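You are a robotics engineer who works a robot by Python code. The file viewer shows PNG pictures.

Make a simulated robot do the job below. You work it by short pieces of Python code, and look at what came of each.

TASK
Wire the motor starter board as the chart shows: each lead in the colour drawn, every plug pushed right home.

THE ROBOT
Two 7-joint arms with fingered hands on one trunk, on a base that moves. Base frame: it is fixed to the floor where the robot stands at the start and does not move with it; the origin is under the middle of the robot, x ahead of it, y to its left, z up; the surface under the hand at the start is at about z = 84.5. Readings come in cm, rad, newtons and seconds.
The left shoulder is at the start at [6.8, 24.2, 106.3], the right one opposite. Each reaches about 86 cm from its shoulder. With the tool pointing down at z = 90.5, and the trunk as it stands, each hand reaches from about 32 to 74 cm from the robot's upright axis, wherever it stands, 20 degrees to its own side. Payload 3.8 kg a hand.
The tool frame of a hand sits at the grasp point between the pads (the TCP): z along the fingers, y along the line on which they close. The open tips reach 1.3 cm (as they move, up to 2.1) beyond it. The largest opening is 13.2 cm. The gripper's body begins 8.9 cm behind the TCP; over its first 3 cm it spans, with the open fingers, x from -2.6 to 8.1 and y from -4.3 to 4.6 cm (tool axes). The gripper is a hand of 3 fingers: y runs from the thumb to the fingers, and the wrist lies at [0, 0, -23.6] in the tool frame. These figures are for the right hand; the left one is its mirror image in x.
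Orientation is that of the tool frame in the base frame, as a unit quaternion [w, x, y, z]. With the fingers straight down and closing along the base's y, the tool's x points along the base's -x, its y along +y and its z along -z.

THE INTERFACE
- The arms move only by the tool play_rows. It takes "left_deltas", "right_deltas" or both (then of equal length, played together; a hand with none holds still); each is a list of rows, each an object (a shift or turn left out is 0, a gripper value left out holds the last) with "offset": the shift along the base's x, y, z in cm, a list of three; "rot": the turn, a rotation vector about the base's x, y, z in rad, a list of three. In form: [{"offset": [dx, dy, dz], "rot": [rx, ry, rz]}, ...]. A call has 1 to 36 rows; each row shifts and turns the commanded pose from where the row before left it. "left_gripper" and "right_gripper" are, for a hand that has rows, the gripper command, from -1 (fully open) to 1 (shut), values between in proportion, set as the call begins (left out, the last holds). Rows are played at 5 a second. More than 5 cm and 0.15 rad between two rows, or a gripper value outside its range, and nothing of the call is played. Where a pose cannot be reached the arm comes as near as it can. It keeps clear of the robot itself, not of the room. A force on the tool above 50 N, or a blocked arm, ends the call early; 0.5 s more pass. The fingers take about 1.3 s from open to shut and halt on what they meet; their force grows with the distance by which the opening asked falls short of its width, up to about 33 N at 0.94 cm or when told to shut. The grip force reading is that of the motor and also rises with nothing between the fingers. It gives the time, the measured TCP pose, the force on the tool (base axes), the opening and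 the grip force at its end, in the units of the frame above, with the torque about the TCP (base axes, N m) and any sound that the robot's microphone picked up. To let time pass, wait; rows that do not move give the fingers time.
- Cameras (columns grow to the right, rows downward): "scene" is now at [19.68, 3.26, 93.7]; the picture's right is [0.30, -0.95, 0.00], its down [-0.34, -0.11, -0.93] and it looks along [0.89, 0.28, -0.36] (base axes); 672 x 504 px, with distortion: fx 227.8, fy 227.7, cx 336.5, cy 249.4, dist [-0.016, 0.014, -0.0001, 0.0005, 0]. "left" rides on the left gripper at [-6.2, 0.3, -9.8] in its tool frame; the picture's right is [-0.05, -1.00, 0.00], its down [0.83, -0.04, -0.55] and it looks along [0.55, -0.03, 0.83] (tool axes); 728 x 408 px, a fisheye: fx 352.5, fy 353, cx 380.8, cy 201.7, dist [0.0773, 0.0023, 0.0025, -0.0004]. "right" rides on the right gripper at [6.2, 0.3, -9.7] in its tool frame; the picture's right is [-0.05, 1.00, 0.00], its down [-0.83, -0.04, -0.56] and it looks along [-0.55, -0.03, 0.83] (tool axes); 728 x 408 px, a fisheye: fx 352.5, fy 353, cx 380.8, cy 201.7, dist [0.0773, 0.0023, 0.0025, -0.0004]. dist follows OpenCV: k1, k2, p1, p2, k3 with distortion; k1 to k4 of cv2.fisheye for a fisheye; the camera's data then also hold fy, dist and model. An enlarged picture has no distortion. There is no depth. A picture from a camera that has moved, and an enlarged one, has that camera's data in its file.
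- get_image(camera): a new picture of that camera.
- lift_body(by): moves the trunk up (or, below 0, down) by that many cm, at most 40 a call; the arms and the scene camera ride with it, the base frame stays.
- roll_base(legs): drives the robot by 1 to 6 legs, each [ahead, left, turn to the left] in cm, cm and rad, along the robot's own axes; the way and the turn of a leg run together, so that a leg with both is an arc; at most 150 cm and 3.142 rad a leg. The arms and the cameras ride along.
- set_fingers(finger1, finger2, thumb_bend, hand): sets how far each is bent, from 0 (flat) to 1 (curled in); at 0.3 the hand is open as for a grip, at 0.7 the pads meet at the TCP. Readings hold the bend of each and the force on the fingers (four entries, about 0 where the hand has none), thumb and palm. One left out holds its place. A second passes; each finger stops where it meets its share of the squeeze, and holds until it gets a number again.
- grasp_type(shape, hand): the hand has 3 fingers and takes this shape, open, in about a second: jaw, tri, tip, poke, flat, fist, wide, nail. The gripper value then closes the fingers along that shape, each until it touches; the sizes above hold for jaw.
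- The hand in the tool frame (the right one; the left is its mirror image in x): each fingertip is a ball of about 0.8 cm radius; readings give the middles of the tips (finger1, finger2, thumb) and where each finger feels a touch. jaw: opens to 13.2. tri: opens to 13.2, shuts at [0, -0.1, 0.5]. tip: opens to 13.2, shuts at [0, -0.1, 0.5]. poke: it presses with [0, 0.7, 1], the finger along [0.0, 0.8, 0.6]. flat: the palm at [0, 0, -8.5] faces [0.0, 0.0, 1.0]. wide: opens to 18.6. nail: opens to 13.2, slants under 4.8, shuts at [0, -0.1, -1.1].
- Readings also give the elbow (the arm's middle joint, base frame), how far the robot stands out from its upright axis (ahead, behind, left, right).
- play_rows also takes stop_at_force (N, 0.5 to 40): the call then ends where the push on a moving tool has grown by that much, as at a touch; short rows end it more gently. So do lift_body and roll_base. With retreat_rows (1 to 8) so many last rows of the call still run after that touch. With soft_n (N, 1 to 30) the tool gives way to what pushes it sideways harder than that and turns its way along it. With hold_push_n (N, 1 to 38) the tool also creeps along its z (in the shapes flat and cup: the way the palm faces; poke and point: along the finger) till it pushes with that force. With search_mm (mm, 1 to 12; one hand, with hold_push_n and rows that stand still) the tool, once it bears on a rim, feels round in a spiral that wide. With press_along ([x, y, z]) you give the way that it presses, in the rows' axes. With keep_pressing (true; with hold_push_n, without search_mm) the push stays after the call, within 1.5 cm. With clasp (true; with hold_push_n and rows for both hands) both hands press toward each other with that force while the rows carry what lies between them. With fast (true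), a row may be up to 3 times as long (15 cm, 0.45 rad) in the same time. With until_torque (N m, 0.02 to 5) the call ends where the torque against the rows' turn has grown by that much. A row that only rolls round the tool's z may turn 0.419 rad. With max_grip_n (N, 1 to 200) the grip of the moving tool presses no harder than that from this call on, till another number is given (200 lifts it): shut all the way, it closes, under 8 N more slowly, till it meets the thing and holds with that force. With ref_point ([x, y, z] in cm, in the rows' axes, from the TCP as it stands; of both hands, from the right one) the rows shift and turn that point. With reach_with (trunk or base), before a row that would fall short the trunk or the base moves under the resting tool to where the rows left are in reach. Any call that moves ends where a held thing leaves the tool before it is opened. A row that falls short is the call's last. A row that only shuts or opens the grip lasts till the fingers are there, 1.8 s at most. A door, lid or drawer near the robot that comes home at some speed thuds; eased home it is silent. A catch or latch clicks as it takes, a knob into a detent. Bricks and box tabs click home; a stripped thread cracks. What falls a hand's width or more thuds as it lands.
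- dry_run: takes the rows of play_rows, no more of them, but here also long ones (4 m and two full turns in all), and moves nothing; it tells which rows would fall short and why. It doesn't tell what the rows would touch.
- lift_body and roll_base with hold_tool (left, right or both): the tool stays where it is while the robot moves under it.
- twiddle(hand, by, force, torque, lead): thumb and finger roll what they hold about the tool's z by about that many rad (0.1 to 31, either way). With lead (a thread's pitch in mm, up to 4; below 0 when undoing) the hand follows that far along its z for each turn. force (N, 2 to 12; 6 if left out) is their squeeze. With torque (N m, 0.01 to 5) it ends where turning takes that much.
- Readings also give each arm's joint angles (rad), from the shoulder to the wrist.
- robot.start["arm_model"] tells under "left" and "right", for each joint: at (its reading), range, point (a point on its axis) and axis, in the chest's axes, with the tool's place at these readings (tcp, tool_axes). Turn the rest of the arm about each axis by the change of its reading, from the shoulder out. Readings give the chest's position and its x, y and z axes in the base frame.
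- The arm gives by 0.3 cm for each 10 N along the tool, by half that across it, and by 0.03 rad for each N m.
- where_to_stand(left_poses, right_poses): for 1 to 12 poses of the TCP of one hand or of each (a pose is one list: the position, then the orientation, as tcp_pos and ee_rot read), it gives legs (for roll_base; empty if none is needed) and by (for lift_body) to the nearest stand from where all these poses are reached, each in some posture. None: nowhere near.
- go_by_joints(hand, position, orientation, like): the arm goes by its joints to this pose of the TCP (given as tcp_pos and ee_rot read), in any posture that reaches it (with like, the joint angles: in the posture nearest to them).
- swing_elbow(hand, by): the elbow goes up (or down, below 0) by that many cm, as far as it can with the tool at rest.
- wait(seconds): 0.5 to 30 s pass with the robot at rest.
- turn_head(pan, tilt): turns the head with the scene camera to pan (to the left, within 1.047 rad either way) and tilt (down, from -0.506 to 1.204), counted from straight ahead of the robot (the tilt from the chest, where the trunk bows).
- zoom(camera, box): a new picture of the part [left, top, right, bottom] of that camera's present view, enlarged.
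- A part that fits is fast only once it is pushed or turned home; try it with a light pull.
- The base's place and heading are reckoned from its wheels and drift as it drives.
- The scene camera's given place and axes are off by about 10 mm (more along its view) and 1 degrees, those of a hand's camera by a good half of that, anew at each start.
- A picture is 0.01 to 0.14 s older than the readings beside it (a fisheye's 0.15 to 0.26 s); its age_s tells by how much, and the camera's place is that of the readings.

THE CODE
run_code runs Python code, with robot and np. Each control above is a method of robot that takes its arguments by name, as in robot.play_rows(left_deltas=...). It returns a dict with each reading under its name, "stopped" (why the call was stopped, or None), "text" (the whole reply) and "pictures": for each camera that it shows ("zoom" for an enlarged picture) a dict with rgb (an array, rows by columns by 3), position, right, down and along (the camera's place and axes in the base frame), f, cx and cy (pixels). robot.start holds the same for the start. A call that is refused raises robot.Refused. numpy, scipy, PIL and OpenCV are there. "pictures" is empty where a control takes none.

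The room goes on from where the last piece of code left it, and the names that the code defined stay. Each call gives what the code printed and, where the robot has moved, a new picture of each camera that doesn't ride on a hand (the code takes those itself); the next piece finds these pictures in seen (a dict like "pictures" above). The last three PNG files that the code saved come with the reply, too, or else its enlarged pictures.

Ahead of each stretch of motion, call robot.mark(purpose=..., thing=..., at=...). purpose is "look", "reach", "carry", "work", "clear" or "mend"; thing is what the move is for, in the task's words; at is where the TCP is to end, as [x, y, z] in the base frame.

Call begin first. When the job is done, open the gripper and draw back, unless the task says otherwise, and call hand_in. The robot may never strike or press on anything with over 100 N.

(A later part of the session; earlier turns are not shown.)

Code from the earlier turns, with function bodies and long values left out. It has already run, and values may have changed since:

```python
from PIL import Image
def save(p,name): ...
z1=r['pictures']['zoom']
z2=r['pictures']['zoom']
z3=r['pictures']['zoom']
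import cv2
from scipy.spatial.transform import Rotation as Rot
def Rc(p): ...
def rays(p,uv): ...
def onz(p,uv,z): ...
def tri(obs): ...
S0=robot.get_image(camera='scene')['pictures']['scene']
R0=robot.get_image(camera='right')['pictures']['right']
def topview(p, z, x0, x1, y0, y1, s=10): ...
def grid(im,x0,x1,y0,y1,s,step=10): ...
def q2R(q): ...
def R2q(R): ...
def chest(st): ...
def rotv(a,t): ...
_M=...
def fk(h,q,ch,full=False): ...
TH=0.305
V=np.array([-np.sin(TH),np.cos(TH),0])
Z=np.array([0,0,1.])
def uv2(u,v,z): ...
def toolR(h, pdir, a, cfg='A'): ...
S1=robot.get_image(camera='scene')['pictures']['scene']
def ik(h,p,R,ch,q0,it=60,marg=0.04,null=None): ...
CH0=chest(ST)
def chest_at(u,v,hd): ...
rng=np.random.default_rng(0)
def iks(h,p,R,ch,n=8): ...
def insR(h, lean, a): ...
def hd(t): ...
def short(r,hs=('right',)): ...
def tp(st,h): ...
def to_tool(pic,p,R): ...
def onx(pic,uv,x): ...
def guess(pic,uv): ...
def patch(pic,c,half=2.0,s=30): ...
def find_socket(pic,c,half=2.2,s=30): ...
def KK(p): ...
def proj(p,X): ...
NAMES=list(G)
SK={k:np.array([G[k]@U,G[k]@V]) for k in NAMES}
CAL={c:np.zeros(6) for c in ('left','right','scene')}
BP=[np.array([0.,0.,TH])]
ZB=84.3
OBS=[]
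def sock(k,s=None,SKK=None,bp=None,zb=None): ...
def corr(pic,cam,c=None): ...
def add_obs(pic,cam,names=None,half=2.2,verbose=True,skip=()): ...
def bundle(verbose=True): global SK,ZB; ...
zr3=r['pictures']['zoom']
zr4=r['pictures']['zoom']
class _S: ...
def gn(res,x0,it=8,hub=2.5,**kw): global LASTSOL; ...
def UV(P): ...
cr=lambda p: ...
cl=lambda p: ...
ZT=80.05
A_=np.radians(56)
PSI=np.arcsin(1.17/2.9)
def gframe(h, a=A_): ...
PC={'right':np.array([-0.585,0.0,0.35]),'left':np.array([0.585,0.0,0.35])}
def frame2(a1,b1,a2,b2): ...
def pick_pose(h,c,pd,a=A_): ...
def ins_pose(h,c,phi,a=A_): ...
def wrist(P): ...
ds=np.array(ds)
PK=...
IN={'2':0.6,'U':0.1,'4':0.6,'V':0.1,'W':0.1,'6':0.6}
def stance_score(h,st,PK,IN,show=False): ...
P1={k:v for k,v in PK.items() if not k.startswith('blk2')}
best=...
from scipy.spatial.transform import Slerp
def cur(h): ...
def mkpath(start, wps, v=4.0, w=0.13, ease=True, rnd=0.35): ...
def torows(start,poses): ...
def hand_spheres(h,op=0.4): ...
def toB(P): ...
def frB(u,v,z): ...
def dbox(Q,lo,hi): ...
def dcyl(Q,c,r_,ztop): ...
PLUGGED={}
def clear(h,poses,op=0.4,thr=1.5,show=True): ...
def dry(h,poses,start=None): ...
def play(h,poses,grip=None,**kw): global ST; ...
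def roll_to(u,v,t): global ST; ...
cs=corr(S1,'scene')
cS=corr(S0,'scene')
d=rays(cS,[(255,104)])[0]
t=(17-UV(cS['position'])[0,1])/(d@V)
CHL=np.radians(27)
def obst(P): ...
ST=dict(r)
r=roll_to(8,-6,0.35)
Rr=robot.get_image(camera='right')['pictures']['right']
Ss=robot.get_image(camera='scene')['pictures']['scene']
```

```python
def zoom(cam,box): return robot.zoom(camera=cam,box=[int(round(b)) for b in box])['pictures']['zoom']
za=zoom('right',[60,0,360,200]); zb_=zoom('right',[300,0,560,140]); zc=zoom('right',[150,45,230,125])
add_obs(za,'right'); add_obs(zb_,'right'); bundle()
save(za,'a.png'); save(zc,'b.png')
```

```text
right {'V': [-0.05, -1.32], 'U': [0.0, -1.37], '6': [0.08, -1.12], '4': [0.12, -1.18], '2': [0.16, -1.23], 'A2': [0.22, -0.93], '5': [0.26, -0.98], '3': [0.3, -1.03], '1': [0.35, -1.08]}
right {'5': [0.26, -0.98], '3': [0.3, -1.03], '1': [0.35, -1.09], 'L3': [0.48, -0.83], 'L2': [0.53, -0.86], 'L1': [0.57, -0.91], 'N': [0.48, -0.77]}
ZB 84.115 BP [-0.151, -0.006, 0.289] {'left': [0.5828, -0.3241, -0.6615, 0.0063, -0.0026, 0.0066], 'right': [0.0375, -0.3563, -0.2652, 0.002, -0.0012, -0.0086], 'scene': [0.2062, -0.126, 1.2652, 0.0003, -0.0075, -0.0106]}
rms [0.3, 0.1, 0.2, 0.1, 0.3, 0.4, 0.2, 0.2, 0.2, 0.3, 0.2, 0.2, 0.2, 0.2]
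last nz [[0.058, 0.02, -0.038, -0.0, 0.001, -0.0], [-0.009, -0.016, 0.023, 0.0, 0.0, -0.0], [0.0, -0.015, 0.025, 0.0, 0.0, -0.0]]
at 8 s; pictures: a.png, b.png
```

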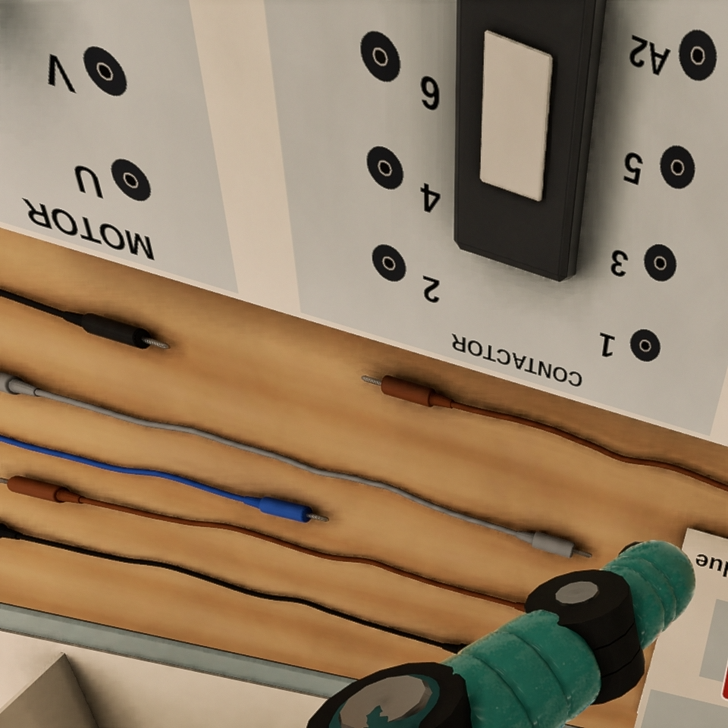

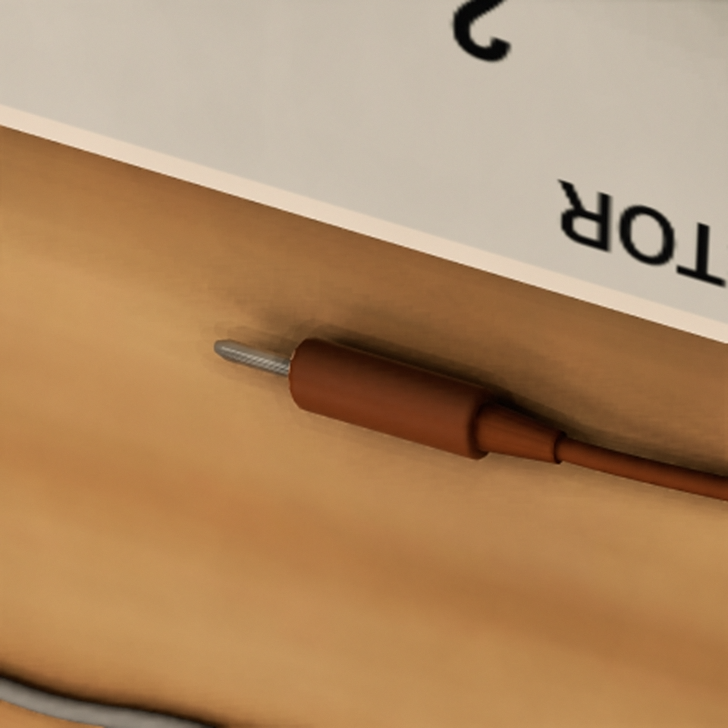

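```python
def picB(pic,cam,s=-1):
    d=corr(pic,cam); b=BP[s]; R=rotv(Z,-b[2]); d['position']=R@(d['position']-np.array([b[0],b[1],0]))
    for k in ('right','down','along'): d[k]=R@d[k]
    return d
B=lambda p,s=-1:picB(p,'right',s)
print('brn2 tip',tri([(B(z3,0),(85,377)),(B(zr4,0),(19,414)),(B(zc),(214,346))]))
print('blk1 tip',tri([(B(z2,0),(556,265)),(B(zr3,0),(491,85)),(B(za),(167,346))]))
print('blue tip',tri([(B(z2,0),(705,333)),(B(za),(327,519))]))
print('gr1 tip',tri([(B(zr4,0),(260,450)),(B(za),(591,555))]))
for z in (80.7,):
    P=onz(B(zc),[(214,346),(303,373),(483,430),(560,448),(312,338),(297,408),(495,401),(480,459)],z); print(P, np.linalg.norm(np.diff(P[:4],axis=0),axis=1))
print('edge',onz(B(zc),[(0,125),(728,343)],ZB))
def tv(pic,cam,z,u0,u1,v0,v1,s=12,step=5): return grid(topview(picB(pic,cam),z,u0,u1,v0,v1,s),u0,u1,v0,v1,s,step)
Image.fromarray(tv(za,'right',80.7,55,90,-35,25,16)).save('a.png')
```

```text
brn2 tip (array([65.05, -3.99, 80.37]), [0.05, 0.07, 0.06])
blk1 tip (array([ 66.78, -15.09,  80.32]), [0.02, 0.03, 0.03])
blue tip (array([76.19, -7.02, 80.27]), [0.03, 0.03])
gr1 tip (array([73.51, 11.27, 80.14]), [0.01, 0.01])
[[64.99 -3.82 80.7 ]
 [65.   -2.48 80.7 ]
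 [65.07  0.3  80.7 ]
 [64.99  1.51 80.7 ]
 [64.39 -2.32 80.7 ]
 [65.61 -2.59 80.7 ]
 [64.53  0.49 80.7 ]
 [65.57  0.25 80.7 ]] [1.35 2.78 1.21]
edge [[61.36 -4.53 84.12]
 [61.31  5.27 84.12]]
at 8 s; pictures: a.png
```

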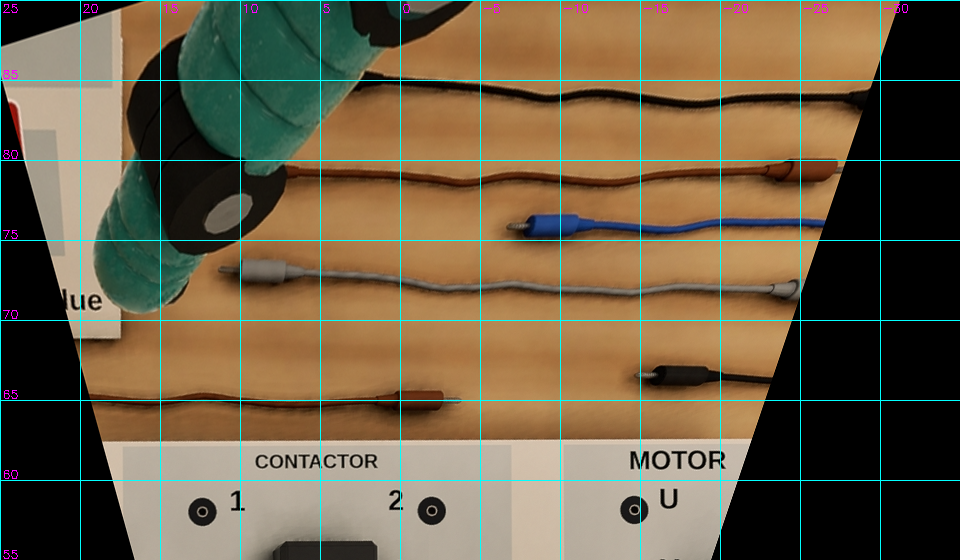

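```python
ZT=79.65
def bdir(t): a=BP[-1][2]+t; return np.array([np.cos(a),np.sin(a),0])
hd=bdir
def vertR(t): x=-bdir(t); z=-Z; return np.stack([x,np.cross(z,x),z],1)
R_=vertR(0); tipmid=np.array([0,2.07,0.53])
pg=frB(65.05,-1.1,81.15)-R_@tipmid
poses=mkpath(cur('right'),[(pg+[0,0,12],R_),(pg+[0,0,2.5],R_)])
clear('right',poses+[(pg,R_)],0.75); print(len(poses),dry('right',poses))
Pp=pick_pose('right',frB(69,-9.3,ZT+.85),bdir(-np.pi/2+0.16)); clear('right',[Pp]); print(dry('right',[(pg,R_),(Pp[0]+[0,0,3],Pp[1]),Pp]))
```

```text
clear {'table': (0.83, 'f1', 11)}
11 every row is in reach
right fingertips at the last pose, as now bent (base frame): [[61.6, 17.2, 83.6], [63.9, 17.8, 83.6], [64.0, 13.4, 83.7]]
clear {'table': (-0.06, 'thumb', 0)}
every row is in reach
right fingertips at the last pose, as now bent (base frame): [[68.5, 8.8, 82.5], [67.1, 9.5, 80.6], [70.8, 11.8, 80.2]]
at 8 s; pictures: scene
```

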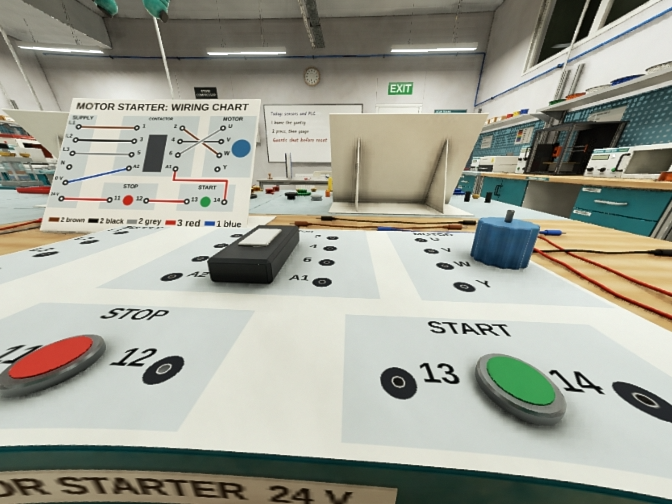

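```python
robot.mark(purpose='reach',thing='brown lead plug',at=[float(x) for x in pg])
r=play('right',poses); short(r)
def ovl(pic,cam,h,extra=(),scale=1):
    pc=corr(pic,cam); im=pic['rgb'].copy()
    if scale!=1: im=cv2.resize(im,None,fx=scale,fy=scale,interpolation=cv2.INTER_CUBIC)
    p,R=cur(h)
    for t in ST[h+'_fingertips']:
        t=p+R@np.array(t); d=t-pc['position']; d/=np.linalg.norm(d); e1=np.cross(d,[0.3,1,0.1]);e1/=np.linalg.norm(e1);e2=np.cross(d,e1)
        pts=proj(pc,[t+0.8*(np.cos(s)*e1+np.sin(s)*e2) for s in np.linspace(0,6.28,40)])
        cv2.polylines(im,[np.int32((pts+.5)*scale)],True,(255,0,0),1)
    for L in extra:
        pts=proj(pc,L); cv2.polylines(im,[np.int32((pts+.5)*scale)],False,(255,255,0),1)
    return im
Rr=robot.get_image(camera='right')['pictures']['right']; zc=zoom('right',[270,60,490,280])
add_obs(Rr,'right')
save(Rr,'a.png'); Image.fromarray(ovl(zc,'right','right',[[frB(65.05,-3.99,80.3),frB(65.05,1.5,80.3)]])).save('b.png')
```

```text
stopped: None t 11.0 err [0.32 0.01 0.08] 0.004 F [-0.2, 0.8, 0.5] w 2.77 q [ 1.96  1.08 -1.45  1.65  1.68 -1.43 -0.23] elbow [ 55.23 -32.25 111.55]
stopped: None clock 11.0
right pos [63.43, 15.48, 84.26] rot [0.0, -0.146, 0.989, 0.0] F [-0.2, 0.8, 0.5] w 2.77 ff 0.1
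  tips [[1.18, 2.08, 0.53], [-1.25, 2.07, 0.53], [0.0, -2.26, 0.39]] bend [0.63, 0.63, 0.62] fF [0.1, 0.0, 0.0, 0.0, 0.0, 0.0] q [1.963, 1.08, -1.454, 1.649, 1.684, -1.426, -0.23] elbow [62.37, -14.18, 111.55]
right {}
at 11 s; pictures: scene, a.png, b.png
```

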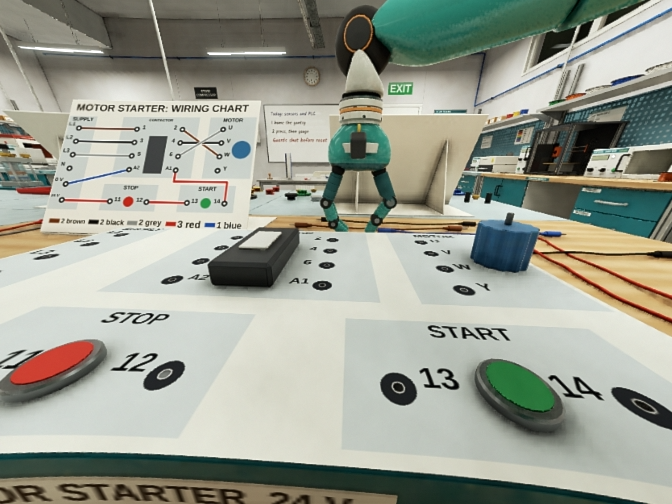

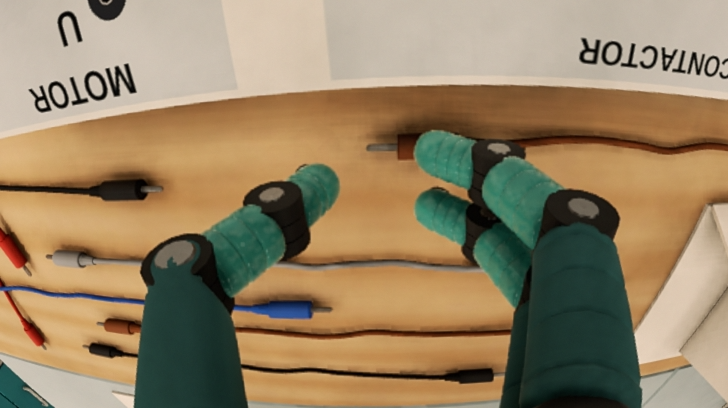

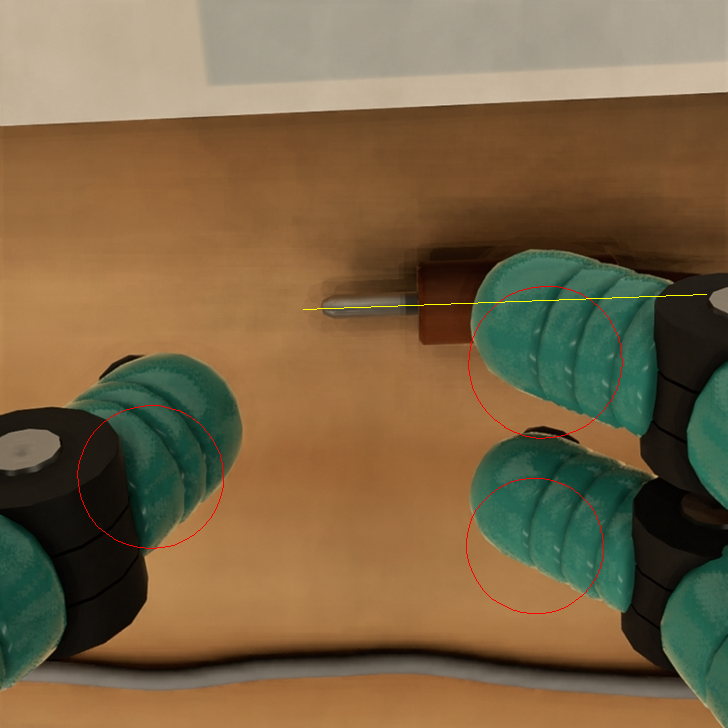

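```python
TIPOBS=[]
def add_tips(pic,h,px,idx=(0,1,2)):
    p,R=cur(h); T=to_tool({k:v for k,v in pic.items() if k!='rgb'},p,R); P=np.array(ST[h+'_fingertips'],float); s=1 if h=='right' else -1
    P[:,0]=[1.18*s,-1.18*s,0]; TIPOBS.append((h,T,P[list(idx)],np.array(px,float)))
def bundle(verbose=True):
    global ZB,SK
    nS=len(BP); n=len(NAMES); cams=('left','right','scene')
    x0=np.r_[np.array([SK[k] for k in NAMES]).ravel(),ZB,CAL['left'],CAL['right'],CAL['scene'],np.array(BP[1:]).ravel()]
    def un(x):
        S=x[:2*n].reshape(n,2); zb=x[2*n]; o=2*n+1
        cal={c:x[o+6*i:o+6*i+6] for i,c in enumerate(cams)}; o+=18
        return S,zb,cal,[BP[0]]+list(x[o:].reshape(-1,3))
    idx=[[NAMES.index(k) for k in ob['names']] for ob in OBS]
    def one(j,S,zb,cal,bp,nz=0):
        ob=OBS[j]; b=bp[ob['s']]; c,s=np.cos(b[2]),np.sin(b[2]); uv=S[idx[j]]
        P=np.c_[b[0]+c*uv[:,0]-s*uv[:,1],b[1]+s*uv[:,0]+c*uv[:,1],np.full(len(uv),zb)]
        pc=corr(ob['pic'],ob['cam'],cal[ob['cam']]+nz); d=np.linalg.norm(P-pc['position'],axis=1)[:,None]
        return ((proj(pc,P)-ob['px'])/np.hypot(0.15,0.008*pc['f']/d)).ravel()
    Wh=[]; u0=un(x0)
    for j,ob in enumerate(OBS):   # whiten by the pose noise of each picture
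        sg=np.r_[[.04]*3,[.0015]*3]*(3 if ob['cam']=='scene' else 1); r0=one(j,*u0)
        J=np.stack([(one(j,*u0,np.eye(6)[i]*sg[i]*.01)-r0)/.01 for i in range(6)],1)
        Wh.append(np.linalg.inv(np.linalg.cholesky(np.eye(len(r0))+J@J.T)))
    def res(x,parts=False):
        S,zb,cal,bp=un(x); out=[Wh[j]@one(j,S,zb,cal,bp) for j in range(len(OBS))]
        for h,T,P,px in TIPOBS:
            pc=corr(T,h,cal[h]); out.append(((proj(pc,P)-px)/(0.12*pc['f']/11)).ravel())
        if parts: return out
        for c in cal: out.append(cal[c]/np.r_[[.4]*3,[.008]*3]/(2 if c=='scene' else 1))
        for i in range(1,nS): out.append((bp[i]-bp[i-1])/[3,3,.05])
        out.append([(zb-ZBP[0])/ZBP[1]])
        return np.concatenate(out)
    sol=gn(res,x0,5)
    S,ZB,cal,bp=un(sol.x); SK={k:S[i].copy() for i,k in enumerate(NAMES)}
    for c in cal: CAL[c]=cal[c].copy()
    for i in range(1,nS): BP[i]=bp[i].copy()
    if verbose:
        sd=np.sqrt(np.diag(sol.cov)); print('ZB',round(ZB,3),'+-',round(sd[2*n],2),'BP',np.round(BP[-1],3).tolist(),{c:np.round(CAL[c],4).tolist() for c in CAL},'sd',np.round(sd[2*n+1:2*n+13],3).tolist()); print('rms',[round(float(np.sqrt((o**2).mean())),1) for o in res(sol.x,True)][-16:])
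ZBP=[84.4,.5]
add_tips(zc,'right',[(540,319),(534,497),(172,424)])
zd=zoom('right',[40,0,160,120]); add_obs(zd,'right')
bundle()
print('brn2 tip',tri([(B(z3,0),(85,377)),(B(zr4,0),(19,414)),(B(za),(361,378)),(B(zc),(322,307))]))
print('blk1 tip',tri([(B(z2,0),(556,265)),(B(zr3,0),(491,85)),(B(za),(167,346)),(B(Rr),(163,189))]))
print({k:np.round(v,2).tolist() for k,v in SK.items()})
Image.fromarray(ovl(zc,'right','right')).save('b.png')
```

```text
right {'U': [0.04, 0.78]}
ZB 84.109 +- 0.21 BP [-0.072, 0.222, 0.289] {'left': [0.4908, -0.5023, -0.9656, 0.0065, 0.0006, 0.002], 'right': [-0.0227, 0.1739, -0.0837, 0.0025, 0.0019, -0.0134], 'scene': [0.4151, -0.314, 1.6767, 0.0004, -0.0128, -0.0126]} sd [0.153, 0.191, 0.145, 0.001, 0.002, 0.002, 0.069, 0.073, 0.188, 0.001, 0.002, 0.002]
rms [0.5, 0.3, 0.4, 0.3, 0.6, 0.8, 0.3, 0.3, 0.3, 0.5, 0.5, 0.3, 0.5, 0.5, 5.3, 0.9]
brn2 tip (array([65.58, -4.06, 80.35]), [0.06, 0.11, 0.16, 0.12])
blk1 tip (array([ 67.55, -15.27,  79.93]), [0.11, 0.05, 0.23, 0.32])
{'14': [36.91, -15.05], 'Y': [45.91, -11.95], 'W': [49.92, -11.9], 'V': [53.93, -11.86], 'U': [57.94, -11.81], 'A1': [45.78, -0.41], '6': [49.79, -0.36], '4': [53.81, -0.32], '2': [57.82, -0.28], 'A2': [45.63, 12.64], '5': [49.65, 12.68], '3': [53.67, 12.73], '1': [57.69, 12.77], 'L3': [49.47, 29.27], 'L2': [53.5, 29.32], 'L1': [57.52, 29.36], 'N': [45.45, 29.23], '0V': [40.93, 29.17], '24V': [36.41, 29.12], '11': [36.56, 16.06], '12': [36.67, 6.02], '13': [36.8, -5.02]}
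at 11 s; pictures: b.png
```

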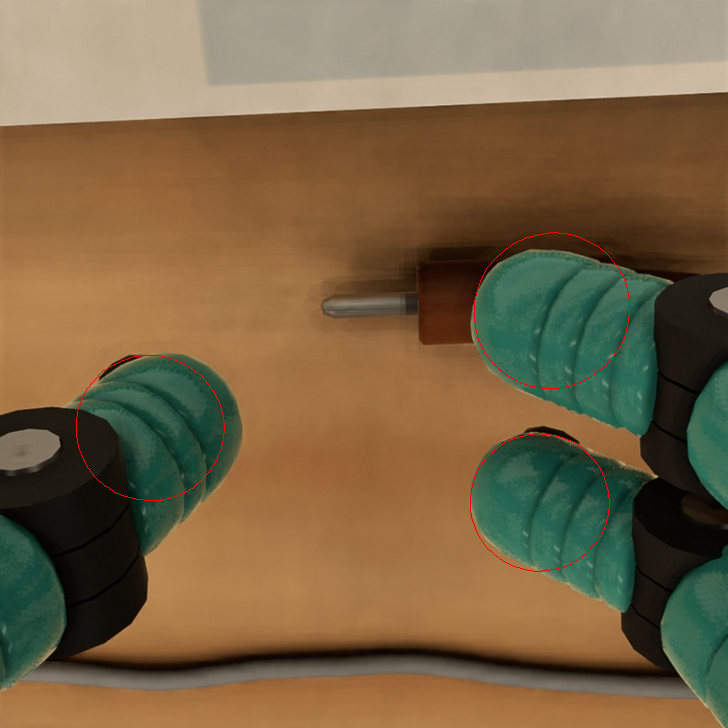

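```python
Rn=robot.get_image(camera='right')['pictures']['right']; print(Rn['position'],Rr['position'],zc['position'],zd['position'])
print({k:v for k,v in zd.items() if k!='rgb'})
a=tv(Rn,'right',ZB,55,66,-18,14,30,2); b=tv(za,'right',ZB,55,66,-18,14,30,2)
Image.fromarray(np.vstack([a,b])).save('a.png'); save(zd,'b.png')
```

```text
[57.35 14.11 93.94] [57.35 14.11 93.94] [57.35 14.11 93.94] [57.35 14.11 93.94]
{'position': array([57.35, 14.11, 93.94]), 'right': array([-0.24,  0.97,  0.  ]), 'down': array([0.81, 0.2 , 0.56]), 'along': array([ 0.54,  0.13, -0.83]), 'f': 991.1, 'cx': 1429.3, 'cy': 915.6, 'age_s': 0.234}
at 11 s; pictures: a.png, b.png
```

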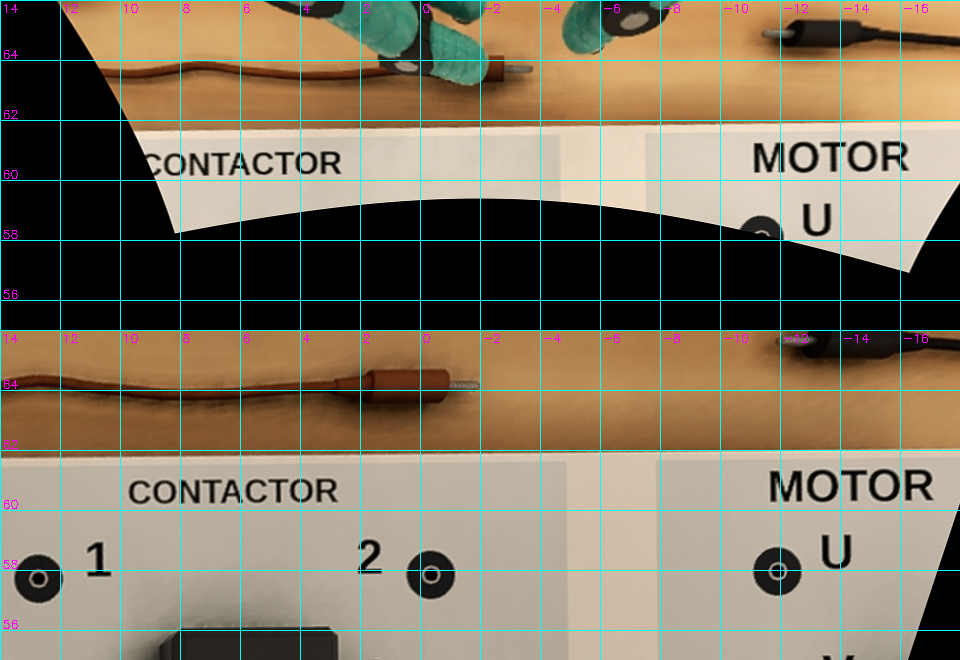

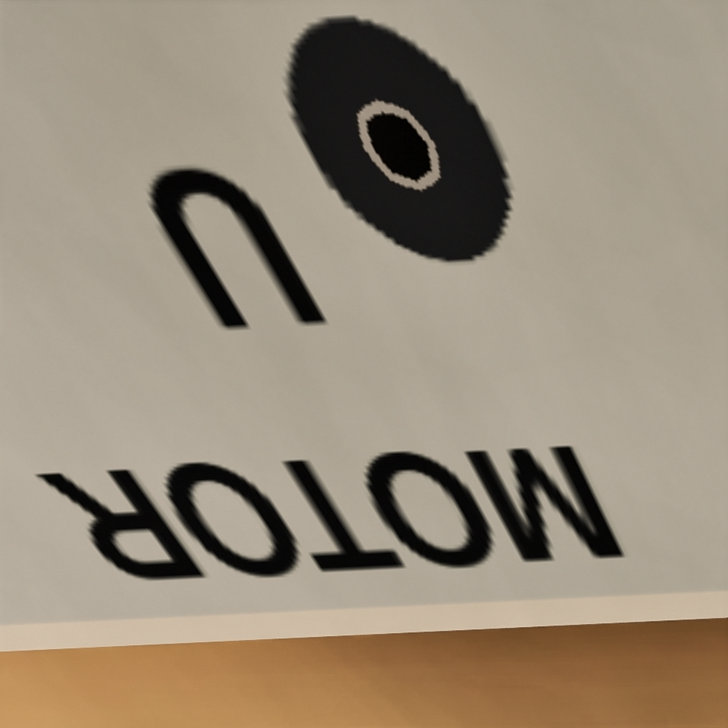

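```python
NOM={'L1':(57,29.5),'L2':(53,29.5),'L3':(49,29.5),'N':(45,29.5),'0V':(40.5,29.5),'24V':(36,29.5),'1':(57,13),'3':(53,13),'5':(49,13),'A2':(45,13),'2':(57,0),'4':(53,0),'6':(49,0),'A1':(45,0),'U':(57,-11.5),'V':(53,-11.5),'W':(49,-11.5),'Y':(45,-11.5),'11':(36,16.5),'12':(36,6.5),'13':(36,-4.5),'14':(36,-14.5)}
NOMA=np.array([NOM[k] for k in NAMES],float); SC=1.0; SK={k:np.array(NOM[k],float) for k in NAMES}
BP[0]=np.array([.8,.1,.317]); BP[1]=np.array([.7,.3,.30])
PN=[.06,.002]
def bundle(verbose=True,hub=4):
    global ZB,SK,SC
    nS=len(BP); cams=('left','right','scene'); c0=np.array([47,6.])
    x0=np.r_[SC,ZB,CAL['left'],CAL['right'],CAL['scene'],np.array(BP).ravel()]
    def un(x): return c0+(NOMA-c0)*x[0],x[1],{c:x[2+6*i:8+6*i] for i,c in enumerate(cams)},list(x[20:].reshape(-1,3))
    idx=[[NAMES.index(k) for k in ob['names']] for ob in OBS]
    def one(j,S,zb,cal,bp,nz=0):
        ob=OBS[j]; b=bp[ob['s']]; c,s=np.cos(b[2]),np.sin(b[2]); uv=S[idx[j]]
        P=np.c_[b[0]+c*uv[:,0]-s*uv[:,1],b[1]+s*uv[:,0]+c*uv[:,1],np.full(len(uv),zb)]
        pc=corr(ob['pic'],ob['cam'],cal[ob['cam']]+nz); d=np.linalg.norm(P-pc['position'],axis=1)[:,None]
        return ((proj(pc,P)-ob['px'])/np.hypot(0.15,0.008*pc['f']/d)).ravel()
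    Wh=[]; u0=un(x0)
    for j,ob in enumerate(OBS):
        sg=np.r_[[PN[0]]*3,[PN[1]]*3]*(3 if ob['cam']=='scene' else 1); r0=one(j,*u0)
        J=np.stack([(one(j,*u0,np.eye(6)[i]*sg[i]*.01)-r0)/.01 for i in range(6)],1)
        Wh.append(np.linalg.inv(np.linalg.cholesky(np.eye(len(r0))+J@J.T)))
    def res(x,parts=False):
        S,zb,cal,bp=un(x); out=[Wh[j]@one(j,S,zb,cal,bp) for j in range(len(OBS))]
        if parts: return out
        for h,T,P,px in TIPOBS:
            pc=corr(T,h,cal[h]); out.append(((proj(pc,P)-px)/(0.12*pc['f']/11)).ravel())
        for c in cal: out.append(cal[c]/np.r_[[.4]*3,[.008]*3]/(2 if c=='scene' else 1))
        for i in range(1,nS): out.append((bp[i]-bp[i-1])/[3,3,.05])
        out.append([(zb-ZBP[0])/ZBP[1],(x[0]-1)/SCP])
        return np.concatenate(out)
    sol=gn(res,x0,6,hub=hub)
    S,ZB,cal,bp=un(sol.x); SC=sol.x[0]; SK={k:S[i].copy() for i,k in enumerate(NAMES)}
    for c in cal: CAL[c]=cal[c].copy()
    for i in range(nS): BP[i]=bp[i].copy()
    if verbose:
        sd=np.sqrt(np.diag(sol.cov)); print('SC',round(SC,4),'ZB',round(ZB,3),'+-',round(sd[1],2),'BP',np.round(BP[-1],3).tolist(),{c:np.round(CAL[c],3).tolist() for c in CAL}); print('rms',[round(float(np.sqrt((o**2).mean())),1) for o in res(sol.x,True)][-16:])
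SCP=0.03; bundle(hub=100)
print('brn2 tip',tri([(B(z3,0),(85,377)),(B(zr4,0),(19,414)),(B(za),(361,378)),(B(zc),(322,307))]))
print('blk1 tip',tri([(B(z2,0),(556,265)),(B(zr3,0),(491,85)),(B(za),(167,346)),(B(Rr),(163,189))]))
for z in (79.8,80.3):
    P=onz(B(zc),[(322,307),(420,304),(424,264),(424,344)],z); print(P,np.linalg.norm(P[2]-P[3]),np.linalg.norm(P[0]-P[1]))
p,R=cur('right'); print('tips',toB(p+np.array(ST['right_fingertips'])@R.T))
```

```text
SC 1.0037 ZB 84.053 +- 0.22 BP [1.122, -0.53, 0.304] {'left': [0.507, -0.492, -0.834, 0.006, 0.003, -0.001], 'right': [-0.032, 0.183, -0.019, 0.002, 0.003, -0.017], 'scene': [0.513, -0.294, 1.749, 0.0, -0.016, -0.014]}
rms [0.5, 0.3, 0.2, 0.2, 0.6, 0.7, 0.3, 0.1, 0.2, 0.6, 0.6, 0.4, 0.5, 0.6, 3.3]
brn2 tip (array([64.7 , -3.93, 80.36]), [0.09, 0.11, 0.22, 0.17])
blk1 tip (array([ 66.53, -15.13,  79.98]), [0.1, 0.07, 0.23, 0.33])
[[64.78 -3.94 79.8 ]
 [64.79 -2.54 79.8 ]
 [64.19 -2.48 79.8 ]
 [65.43 -2.5  79.8 ]] 1.2425889724756518 1.3990373342891
[[64.55 -3.9  80.3 ]
 [64.56 -2.55 80.3 ]
 [63.98 -2.49 80.3 ]
 [65.18 -2.51 80.3 ]] 1.1990120031696256 1.3499737997457149
tips [[63.09 -1.28 83.73]
 [65.52 -1.31 83.73]
 [64.22 -5.63 83.87]]
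at 11 s; pictures: none, as the robot has not moved
```

```python
def socket_radius(pic,cam,k,z):
    c=sock(k).copy(); c[2]=z; o=find_socket(corr(pic,cam),c,2.2,60); return None if o is None else (round(o[1],4),np.round(o[2][:2],2).tolist())
for z in (84.05,83.6):
    print(z,[socket_radius(p_,'right','U',z) for p_ in (zd,za)],[socket_radius(za,'right',k,z) for k in ('2','1','4')])
# single-picture resection against the 4 cm grid
for j,ob in enumerate(OBS):
    if len(ob['names'])<5: continue
    b=BP[ob['s']]; P=np.array([np.r_[b[:2],0]+rotv(Z,b[2])@np.r_[NOM[k],ZB] for k in ob['names']])
    def f(x):
        pc=corr(ob['pic'],ob['cam'],CAL[ob['cam']]+x[:6]); return (proj(pc,P)-ob['px']).ravel()
    s=gn(f,np.zeros(6),6,hub=100); pc=corr(ob['pic'],ob['cam'],CAL[ob['cam']]+s.x); p0=corr(ob['pic'],ob['cam'])
    print(j,ob['cam'],len(P),'f',ob['pic']['f'],'dpos',pc['position']-p0['position'],'drot',np.round(s.x[3:],4).tolist(),'rms',np.sqrt((f(s.x)**2).mean()).round(2))
print(ST['chest position'],ST['chest axes'],ST['robot x, y, heading'])
print(fk('right',ST['right_joint angles'],chest(ST))[0],ST['right_tcp_pos'])
```

```text
84.05 [(np.float64(0.7674), [-0.1, 0.36]), (np.float64(0.7998), [0.09, -0.16])] [(np.float64(0.7997), [0.08, -0.12]), (np.float64(0.7998), [0.08, -0.08]), (np.float64(0.8018), [0.07, -0.12])]
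83.6 [(np.float64(0.8018), [-0.04, -0.01]), (np.float64(0.8095), [0.3, -0.5])] [(np.float64(0.8103), [0.25, -0.31]), (np.float64(0.8098), [0.19, -0.1]), (np.float64(0.8118), [0.18, -0.33])]
0 right 16 f 352.5 dpos [-0.03  0.08 -0.14] drot [-0.0023, -0.0005, -0.001] rms 0.07
3 right 10 f 579.1 dpos [ 0.04  0.01 -0.14] drot [0.0004, 0.0003, -0.0007] rms 0.03
4 right 7 f 1031.9 dpos [-0.11  0.17 -0.06] drot [-0.0021, -0.0012, 0.0017] rms 0.05
6 left 13 f 352.5 dpos [ 0.01 -0.16 -0.14] drot [-0.0006, -0.0006, -0.0004] rms 0.04
7 left 6 f 1047.9 dpos [ 0.01 -0.07 -0.16] drot [0.0001, 0.0002, 0.0002] rms 0.02
8 left 13 f 621.2 dpos [-0.   -0.07 -0.16] drot [0.0004, 0.0002, 0.0002] rms 0.03
9 scene 10 f 227.8 dpos [ 0.08 -0.04 -0.05] drot [0.0002, -0.0014, -0.0012] rms 0.09
10 right 7 f 352.5 dpos [-0.17  0.05 -0.23] drot [-0.0031, -0.0015, -0.0009] rms 0.03
11 scene 13 f 227.8 dpos [ 0.15  0.16 -0.05] drot [-0.0002, 0.0001, -0.0007] rms 0.06
12 right 9 f 585.5 dpos [-0.01  0.04 -0.24] drot [0.001, 0.0004, -0.0004] rms 0.04
13 right 7 f 853.1 dpos [-0.    0.05 -0.24] drot [0.0016, 0.0003, -0.0005] rms 0.03
[12.57, -1.0, 107.6] [[0.7171, 0.5337, -0.4483], [-0.5971, 0.8022, 0.0], [0.3596, 0.2677, 0.8939]] [9.25, -3.44, 0.639]
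[63.48 15.54 84.22] [63.43, 15.48, 84.26]
at 11 s; pictures: none, as the robot has not moved
```

```python
def rel(h,rows,grip=None,**kw):
    global ST
    a={h+'_deltas':[{'offset':[float(x) for x in d]} if not isinstance(d,dict) else d for d in rows]}
    if grip is not None: a[h+'_gripper']=grip
    r=robot.play_rows(**a,**kw); ST=dict(r)
    print('stopped:',r['stopped'],'t',r['clock'],'posB',toB(cur(h)[0])[0],'F',r[h+'_ft_force'],'w',r[h+'_gripper_width'],'ff',r[h+'_finger_force'],'fF',r[h+'_finger forces']); return r
def tipsB(h): p,R=cur(h); return toB(p+np.array(ST[h+'_fingertips'])@R.T)
robot.mark(purpose='reach',thing='brown lead plug',at=[float(x) for x in cur('right')[0]+0.49*bdir(0)-3.1*Z])
r=rel('right',[0.3*bdir(0)-0.5*Z,0.19*bdir(0)-0.5*Z]+[-0.5*Z]*3+[-0.25*Z]*6,stop_at_force=2.0)
print(r['text']); print(tipsB('right'))
zc2=zoom('right',[270,60,490,280]); save(zc2,'a.png')
```

```text
stopped: stopped in row 7 (right hand): the force on the tool changed by as much as was asked; the commanded pose now lies on the row's line, as far along as the tool got t 12.9 posB [64.77 -3.27 81.69] F [0.4, -1.0, 3.2] w 2.63 ff 0.1 fF [1.8, 1.9, 0.0, 0.0, 0.0, 0.0]
clock: 12.9
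left_tcp_pos: [13.66, 56.27, 117.42]
left_ee_rot: [0.0, -0.315, 0.949, 0.0]
left_ft_force: [0.2, 0.3, 0.2]
left_torque: [0.01, -0.02, -0.01]
left_gripper_width: 13.23
left_finger_force: 0.0
left_shape: jaw
left_bend: [0.3, 0.3, 0.3]
left_finger forces: [0.0, 0.0, 0.1, 0.1, 0.0, 0.1]
left_fingertips: [[-1.19, 7.34, 0.58], [1.15, 7.41, 0.47], [0.03, -7.59, 0.37]]
left_joint angles: [0.475, 2.267, 0.412, 1.347, -0.939, 2.014, -1.361]
left_elbow: [-8.74, 43.05, 126.73]
right_tcp_pos: [63.9, 15.73, 81.69]
right_ee_rot: [0.001, -0.146, 0.989, 0.001]
right_ft_force: [0.4, -1.0, 3.2]
right_torque: [0.04, -0.02, -0.01]
right_gripper_width: 2.63
right_finger_force: 0.1
right_shape: tip
right_bend: [0.62, 0.62, 0.62]
right_finger forces: [1.8, 1.9, 0.0, 0.0, 0.0, 0.0]
right_fingertips: [[1.18, 2.08, 0.53], [-1.25, 2.07, 0.53], [0.0, -2.26, 0.39]]
right_touch: [[0.47, 2.11, 0.92], [-0.49, 2.06, 0.84], -]
right_joint angles: [1.962, 1.068, -1.499, 1.63, 1.674, -1.375, -0.241]
right_elbow: [62.26, -13.69, 110.77]
right joints allow a turn about the tool's z of: [3.142, -2.618]
trunk travel left (down, up): [-37.2, 11.0]
robot x, y, heading: [9.25, -3.44, 0.639]
stands out: [60.3, 28.0, 55.8, 47.3]
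chest position: [12.64, -0.89, 106.98]
chest axes: [[0.7142, 0.5316, -0.4554], [-0.5971, 0.8022, 0.0], [0.3653, 0.2719, 0.8903]]
head pan, tilt: [-0.298, 0.36]
stopped in row 7 (right hand): the force on the tool changed by as much as was asked; the commanded pose now lies on the row's line, as far along as the tool got
[[63.61 -1.18 81.16]
 [66.04 -1.21 81.17]
 [64.74 -5.53 81.3 ]]
at 13 s; pictures: scene, a.png
```

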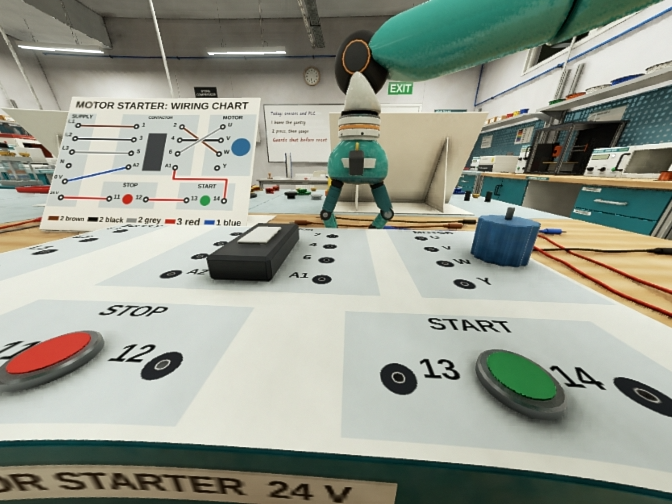

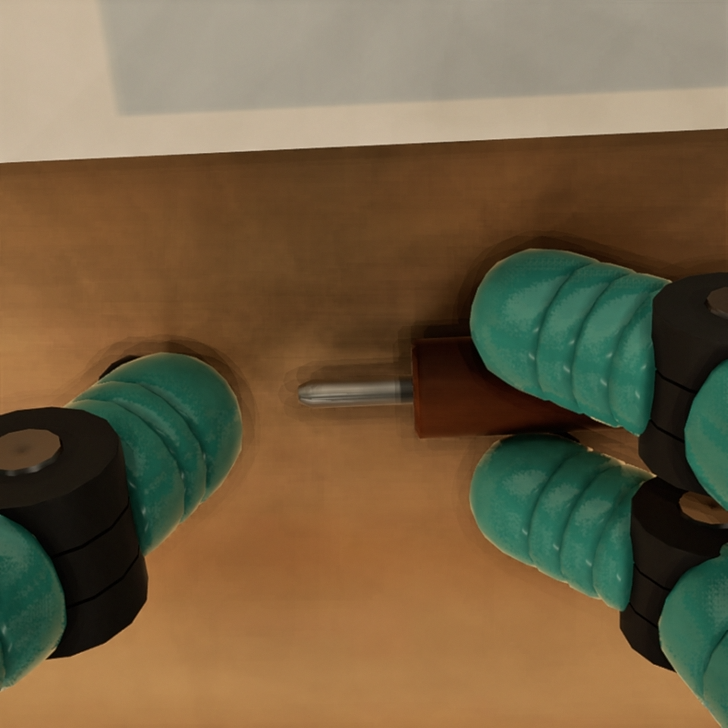

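```python
print('corner',tri([(B(zc),(207,85)),(B(zc2),(120,115))]))
print('tip',tri([(B(zc),(322,307)),(B(zc2),(298,395))]))
for z in (83.6,84.1,84.5):
    print(z,onz(B(zc),[(207,85),(0,126),(728,92)],z)[:,:2].ravel(),onz(B(zc2),[(120,115),(0,162),(728,129)],z)[:,:2].ravel())
P=onz(B(zc2),[(298,395),(414,390),(416,340),(418,437)],80.43); print(P,np.linalg.norm(P[2]-P[3]),np.linalg.norm(P[0]-P[1]))
zd2=zoom('right',[0,0,140,140]); 
for z in (83.6,84.1): print(z,socket_radius(zd2,'right','U',z))
save(zd2,'a.png')
```

```text
corner (array([60.09, -4.09, 86.51]), [0.09, 0.09])
tip (array([61.67, -3.4 , 86.55]), [0.05, 0.05])
83.6 [60.72 -4.58 61.01 -6.6  61.    0.28] [60.96 -4.78 61.26 -5.73 61.26 -0.35]
84.1 [60.59 -4.5  60.87 -6.43 60.86  0.13] [60.82 -4.66 61.11 -5.55 61.11 -0.5 ]
84.5 [60.5  -4.43 60.76 -6.28 60.75  0.  ] [60.72 -4.56 60.98 -5.41 60.98 -0.63]
[[65.13 -4.01 80.43]
 [65.13 -2.64 80.43]
 [64.47 -2.6  80.43]
 [65.78 -2.6  80.43]] 1.3053990585362374 1.3699187259056276
83.6 None
84.1 None
at 13 s; pictures: a.png
```

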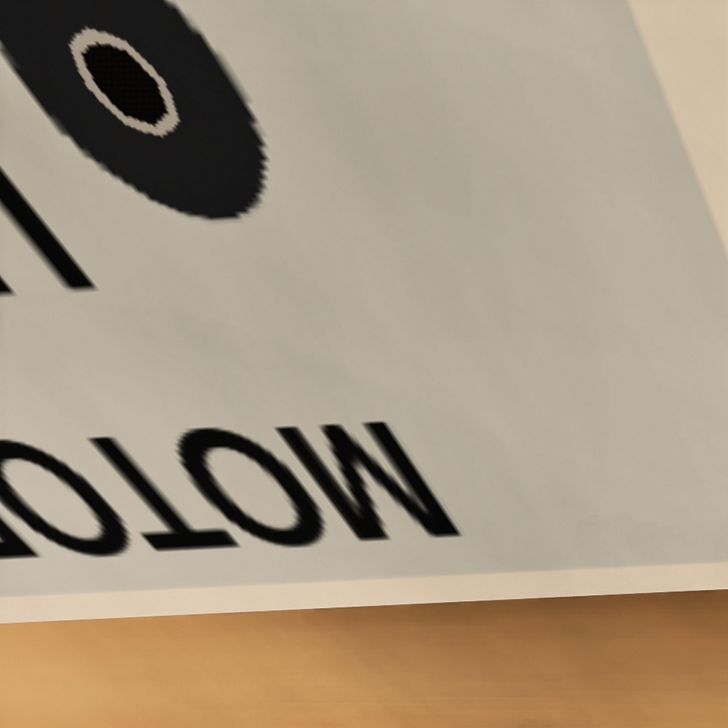

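```python
OBS.pop()
p,R=cur('right'); mid=p+R@tipmid
Pt=np.array([[-0.02,0,1.12]]); Tz=to_tool({k:v for k,v in zc2.items() if k!='rgb'},p,R); d=rays(corr(Tz,'right'),[(416,389)])[0]; o=corr(Tz,'right')['position']; Pt[0,1]=(o+d*(1.12-o[2])/d[2])[1]
for i in range(4): TIPOBS.append(('right',Tz,Pt,np.array([[416,389.]])))
ZBP=[84.42,.15]; ZT=80.0; PR=0.55; PSI=np.arcsin(1.18/2.7)
bundle(); print(toB(mid))
R2=rotv(Z,0.16)@R; tg=frB(69.0,-10.0,mid[2]); pe=tg-R2@tipmid
robot.mark(purpose='carry',thing='brown lead plug',at=[float(x) for x in pe])
pm=mid+2.2*bdir(0)-3.2*bdir(np.pi/2)-rotv(Z,0.11)@R@tipmid
poses=mkpath((p,R),[(pm,rotv(Z,0.11)@R),(pe,R2)],v=1.4)
r=play('right',poses,hold_push_n=2.5); print(r['text'][-400:]); print(tipsB('right'),r.get('right_touch'))
zc3=zoom('right',[270,60,490,280]); save(zc3,'a.png')
```

```text
SC 1.0026 ZB 84.412 +- 0.13 BP [0.606, -0.437, 0.296] {'left': [0.55, -0.275, -1.057, 0.006, -0.001, 0.005], 'right': [-0.01, 0.055, -0.459, 0.002, -0.001, -0.011], 'scene': [0.36, -0.478, 1.301, 0.0, -0.009, -0.011]}
rms [0.5, 0.3, 0.2, 0.2, 0.6, 0.7, 0.3, 0.1, 0.2, 0.6, 0.4, 0.4, 0.4, 0.4]
[[65.26 -0.92 81.16]]
stopped: None t 15.2 err [-0.23 -0.11  0.08] 0.004 F [-1.3, 0.6, 2.7] w 2.69 q [ 1.88  1.26 -1.46  1.61  1.68 -1.38 -0.63] elbow [ 53.16 -38.09 110.89]
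75, -0.628]
right_elbow: [62.15, -20.37, 110.89]
right joints allow a turn about the tool's z of: [3.665, -2.269]
trunk travel left (down, up): [-37.2, 11.0]
robot x, y, heading: [9.25, -3.44, 0.639]
stands out: [61.1, 28.0, 55.8, 52.7]
chest position: [12.63, -0.88, 106.98]
chest axes: [[0.7142, 0.5315, -0.4555], [-0.5971, 0.8022, -0.0001], [0.3653, 0.2721, 0.8903]]
head pan, tilt: [-0.298, 0.36]
[[ 67.6  -10.31  81.21]
 [ 69.98  -9.86  81.26]
 [ 69.43 -14.31  81.37]] [[0.49, 1.95, 0.87], [-0.49, 2.04, 0.81], None]
at 15 s; pictures: scene, a.png
```

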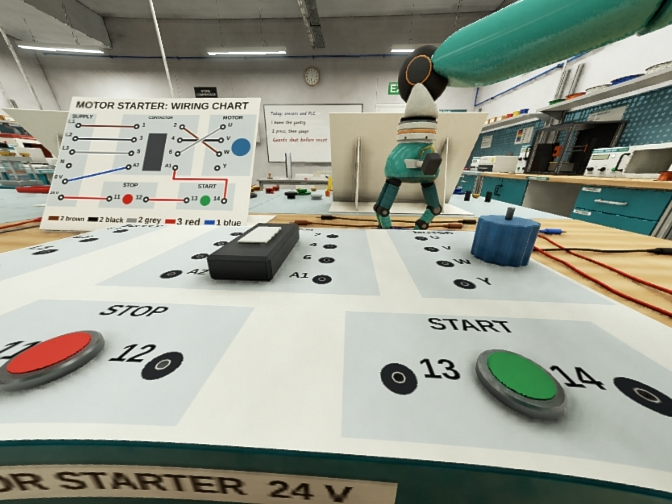

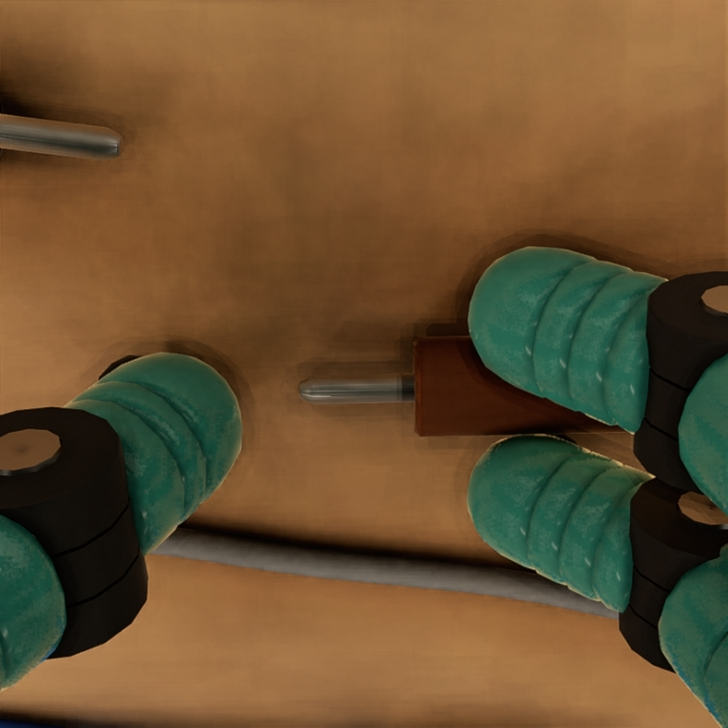

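```python
PC={'right':np.array([-0.59,-0.06,0.38]),'left':np.array([0.59,-0.06,0.38])}
p,R=cur('right'); mid=p+R@tipmid; pd=-R[:,1].copy(); pd[2]=0; pd/=np.linalg.norm(pd)
front=p+R@np.array([-0.02,Pt[0,1],1.12]); print(toB(front),toB(mid))
c=front-2.05*pd; c[2]=ZT+0.8
Pk=pick_pose('right',c,pd)
Rm=Slerp([0,1],Rot.from_matrix([R,Pk[1]]))(0.12).as_matrix()
poses=mkpath((p,R),[(p+3.5*Z,Rm),(Pk[0]+4*Z,Slerp([0,1],Rot.from_matrix([R,Pk[1]]))(0.9).as_matrix()),(Pk[0]+2.0*Z,Pk[1])],v=2.5)
clear('right',poses[1:]+[Pk],thr=2.5); print(len(poses),dry('right',poses+[Pk]))
```

```text
[[ 68.99 -11.43  80.65]] [[ 68.75 -10.03  81.25]]
clear {'table': (-0.12, 'thumb', 17), 'board': (2.03, 'f2', 17)}
18 every row is in reach
right fingertips at the last pose, as now bent (base frame): [[68.8, 8.7, 82.7], [67.3, 9.4, 81.0], [71.0, 11.7, 80.4]]
at 15 s; pictures: scene
```

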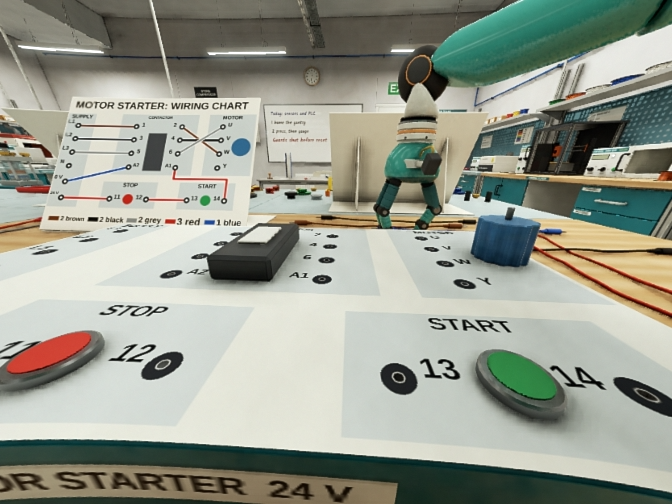

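```python
def settle():
    global ST
    ST=dict(robot.wait(seconds=0.5)); return ST
def plugline(front,pd): return [[front+1.4*pd,front-4.0*pd]]
robot.mark(purpose='reach',thing='brown lead plug',at=[float(x) for x in Pk[0]])
r=play('right',poses,grip=0.75); settle(); short(ST)
Rr=robot.get_image(camera='right')['pictures']['right']; zc=zoom('right',[270,40,490,260])
fr=front.copy(); fr[2]=ZT+PR
save(Rr,'a.png'); Image.fromarray(ovl(zc,'right','right',plugline(fr,pd))).save('b.png')
```

```text
stopped: None t 19.3 err [ 0.04 -0.01 -0.08] 0.009 F [0.5, -0.6, -0.8] w 1.59 q [ 2.18  0.53 -2.08  1.13  1.65 -1.87 -2.49] elbow [ 54.14 -14.46 111.43]
stopped: None clock 19.9
right pos [69.24, 10.67, 83.39] rot [0.328, 0.835, -0.289, 0.335] F [0.0, 0.2, 0.1] w 1.59 ff 0.1
  tips [[1.15, 1.59, 0.5], [-1.24, 1.55, 0.54], [0.03, -1.69, 0.42]] bend [0.65, 0.65, 0.65] fF [0.0, 0.0, 0.0, 0.0, 0.1, 0.1] q [2.176, 0.532, -2.082, 1.133, 1.648, -1.873, -2.487] elbow [55.98, 2.46, 111.43]
at 20 s; pictures: scene, a.png, b.png
```

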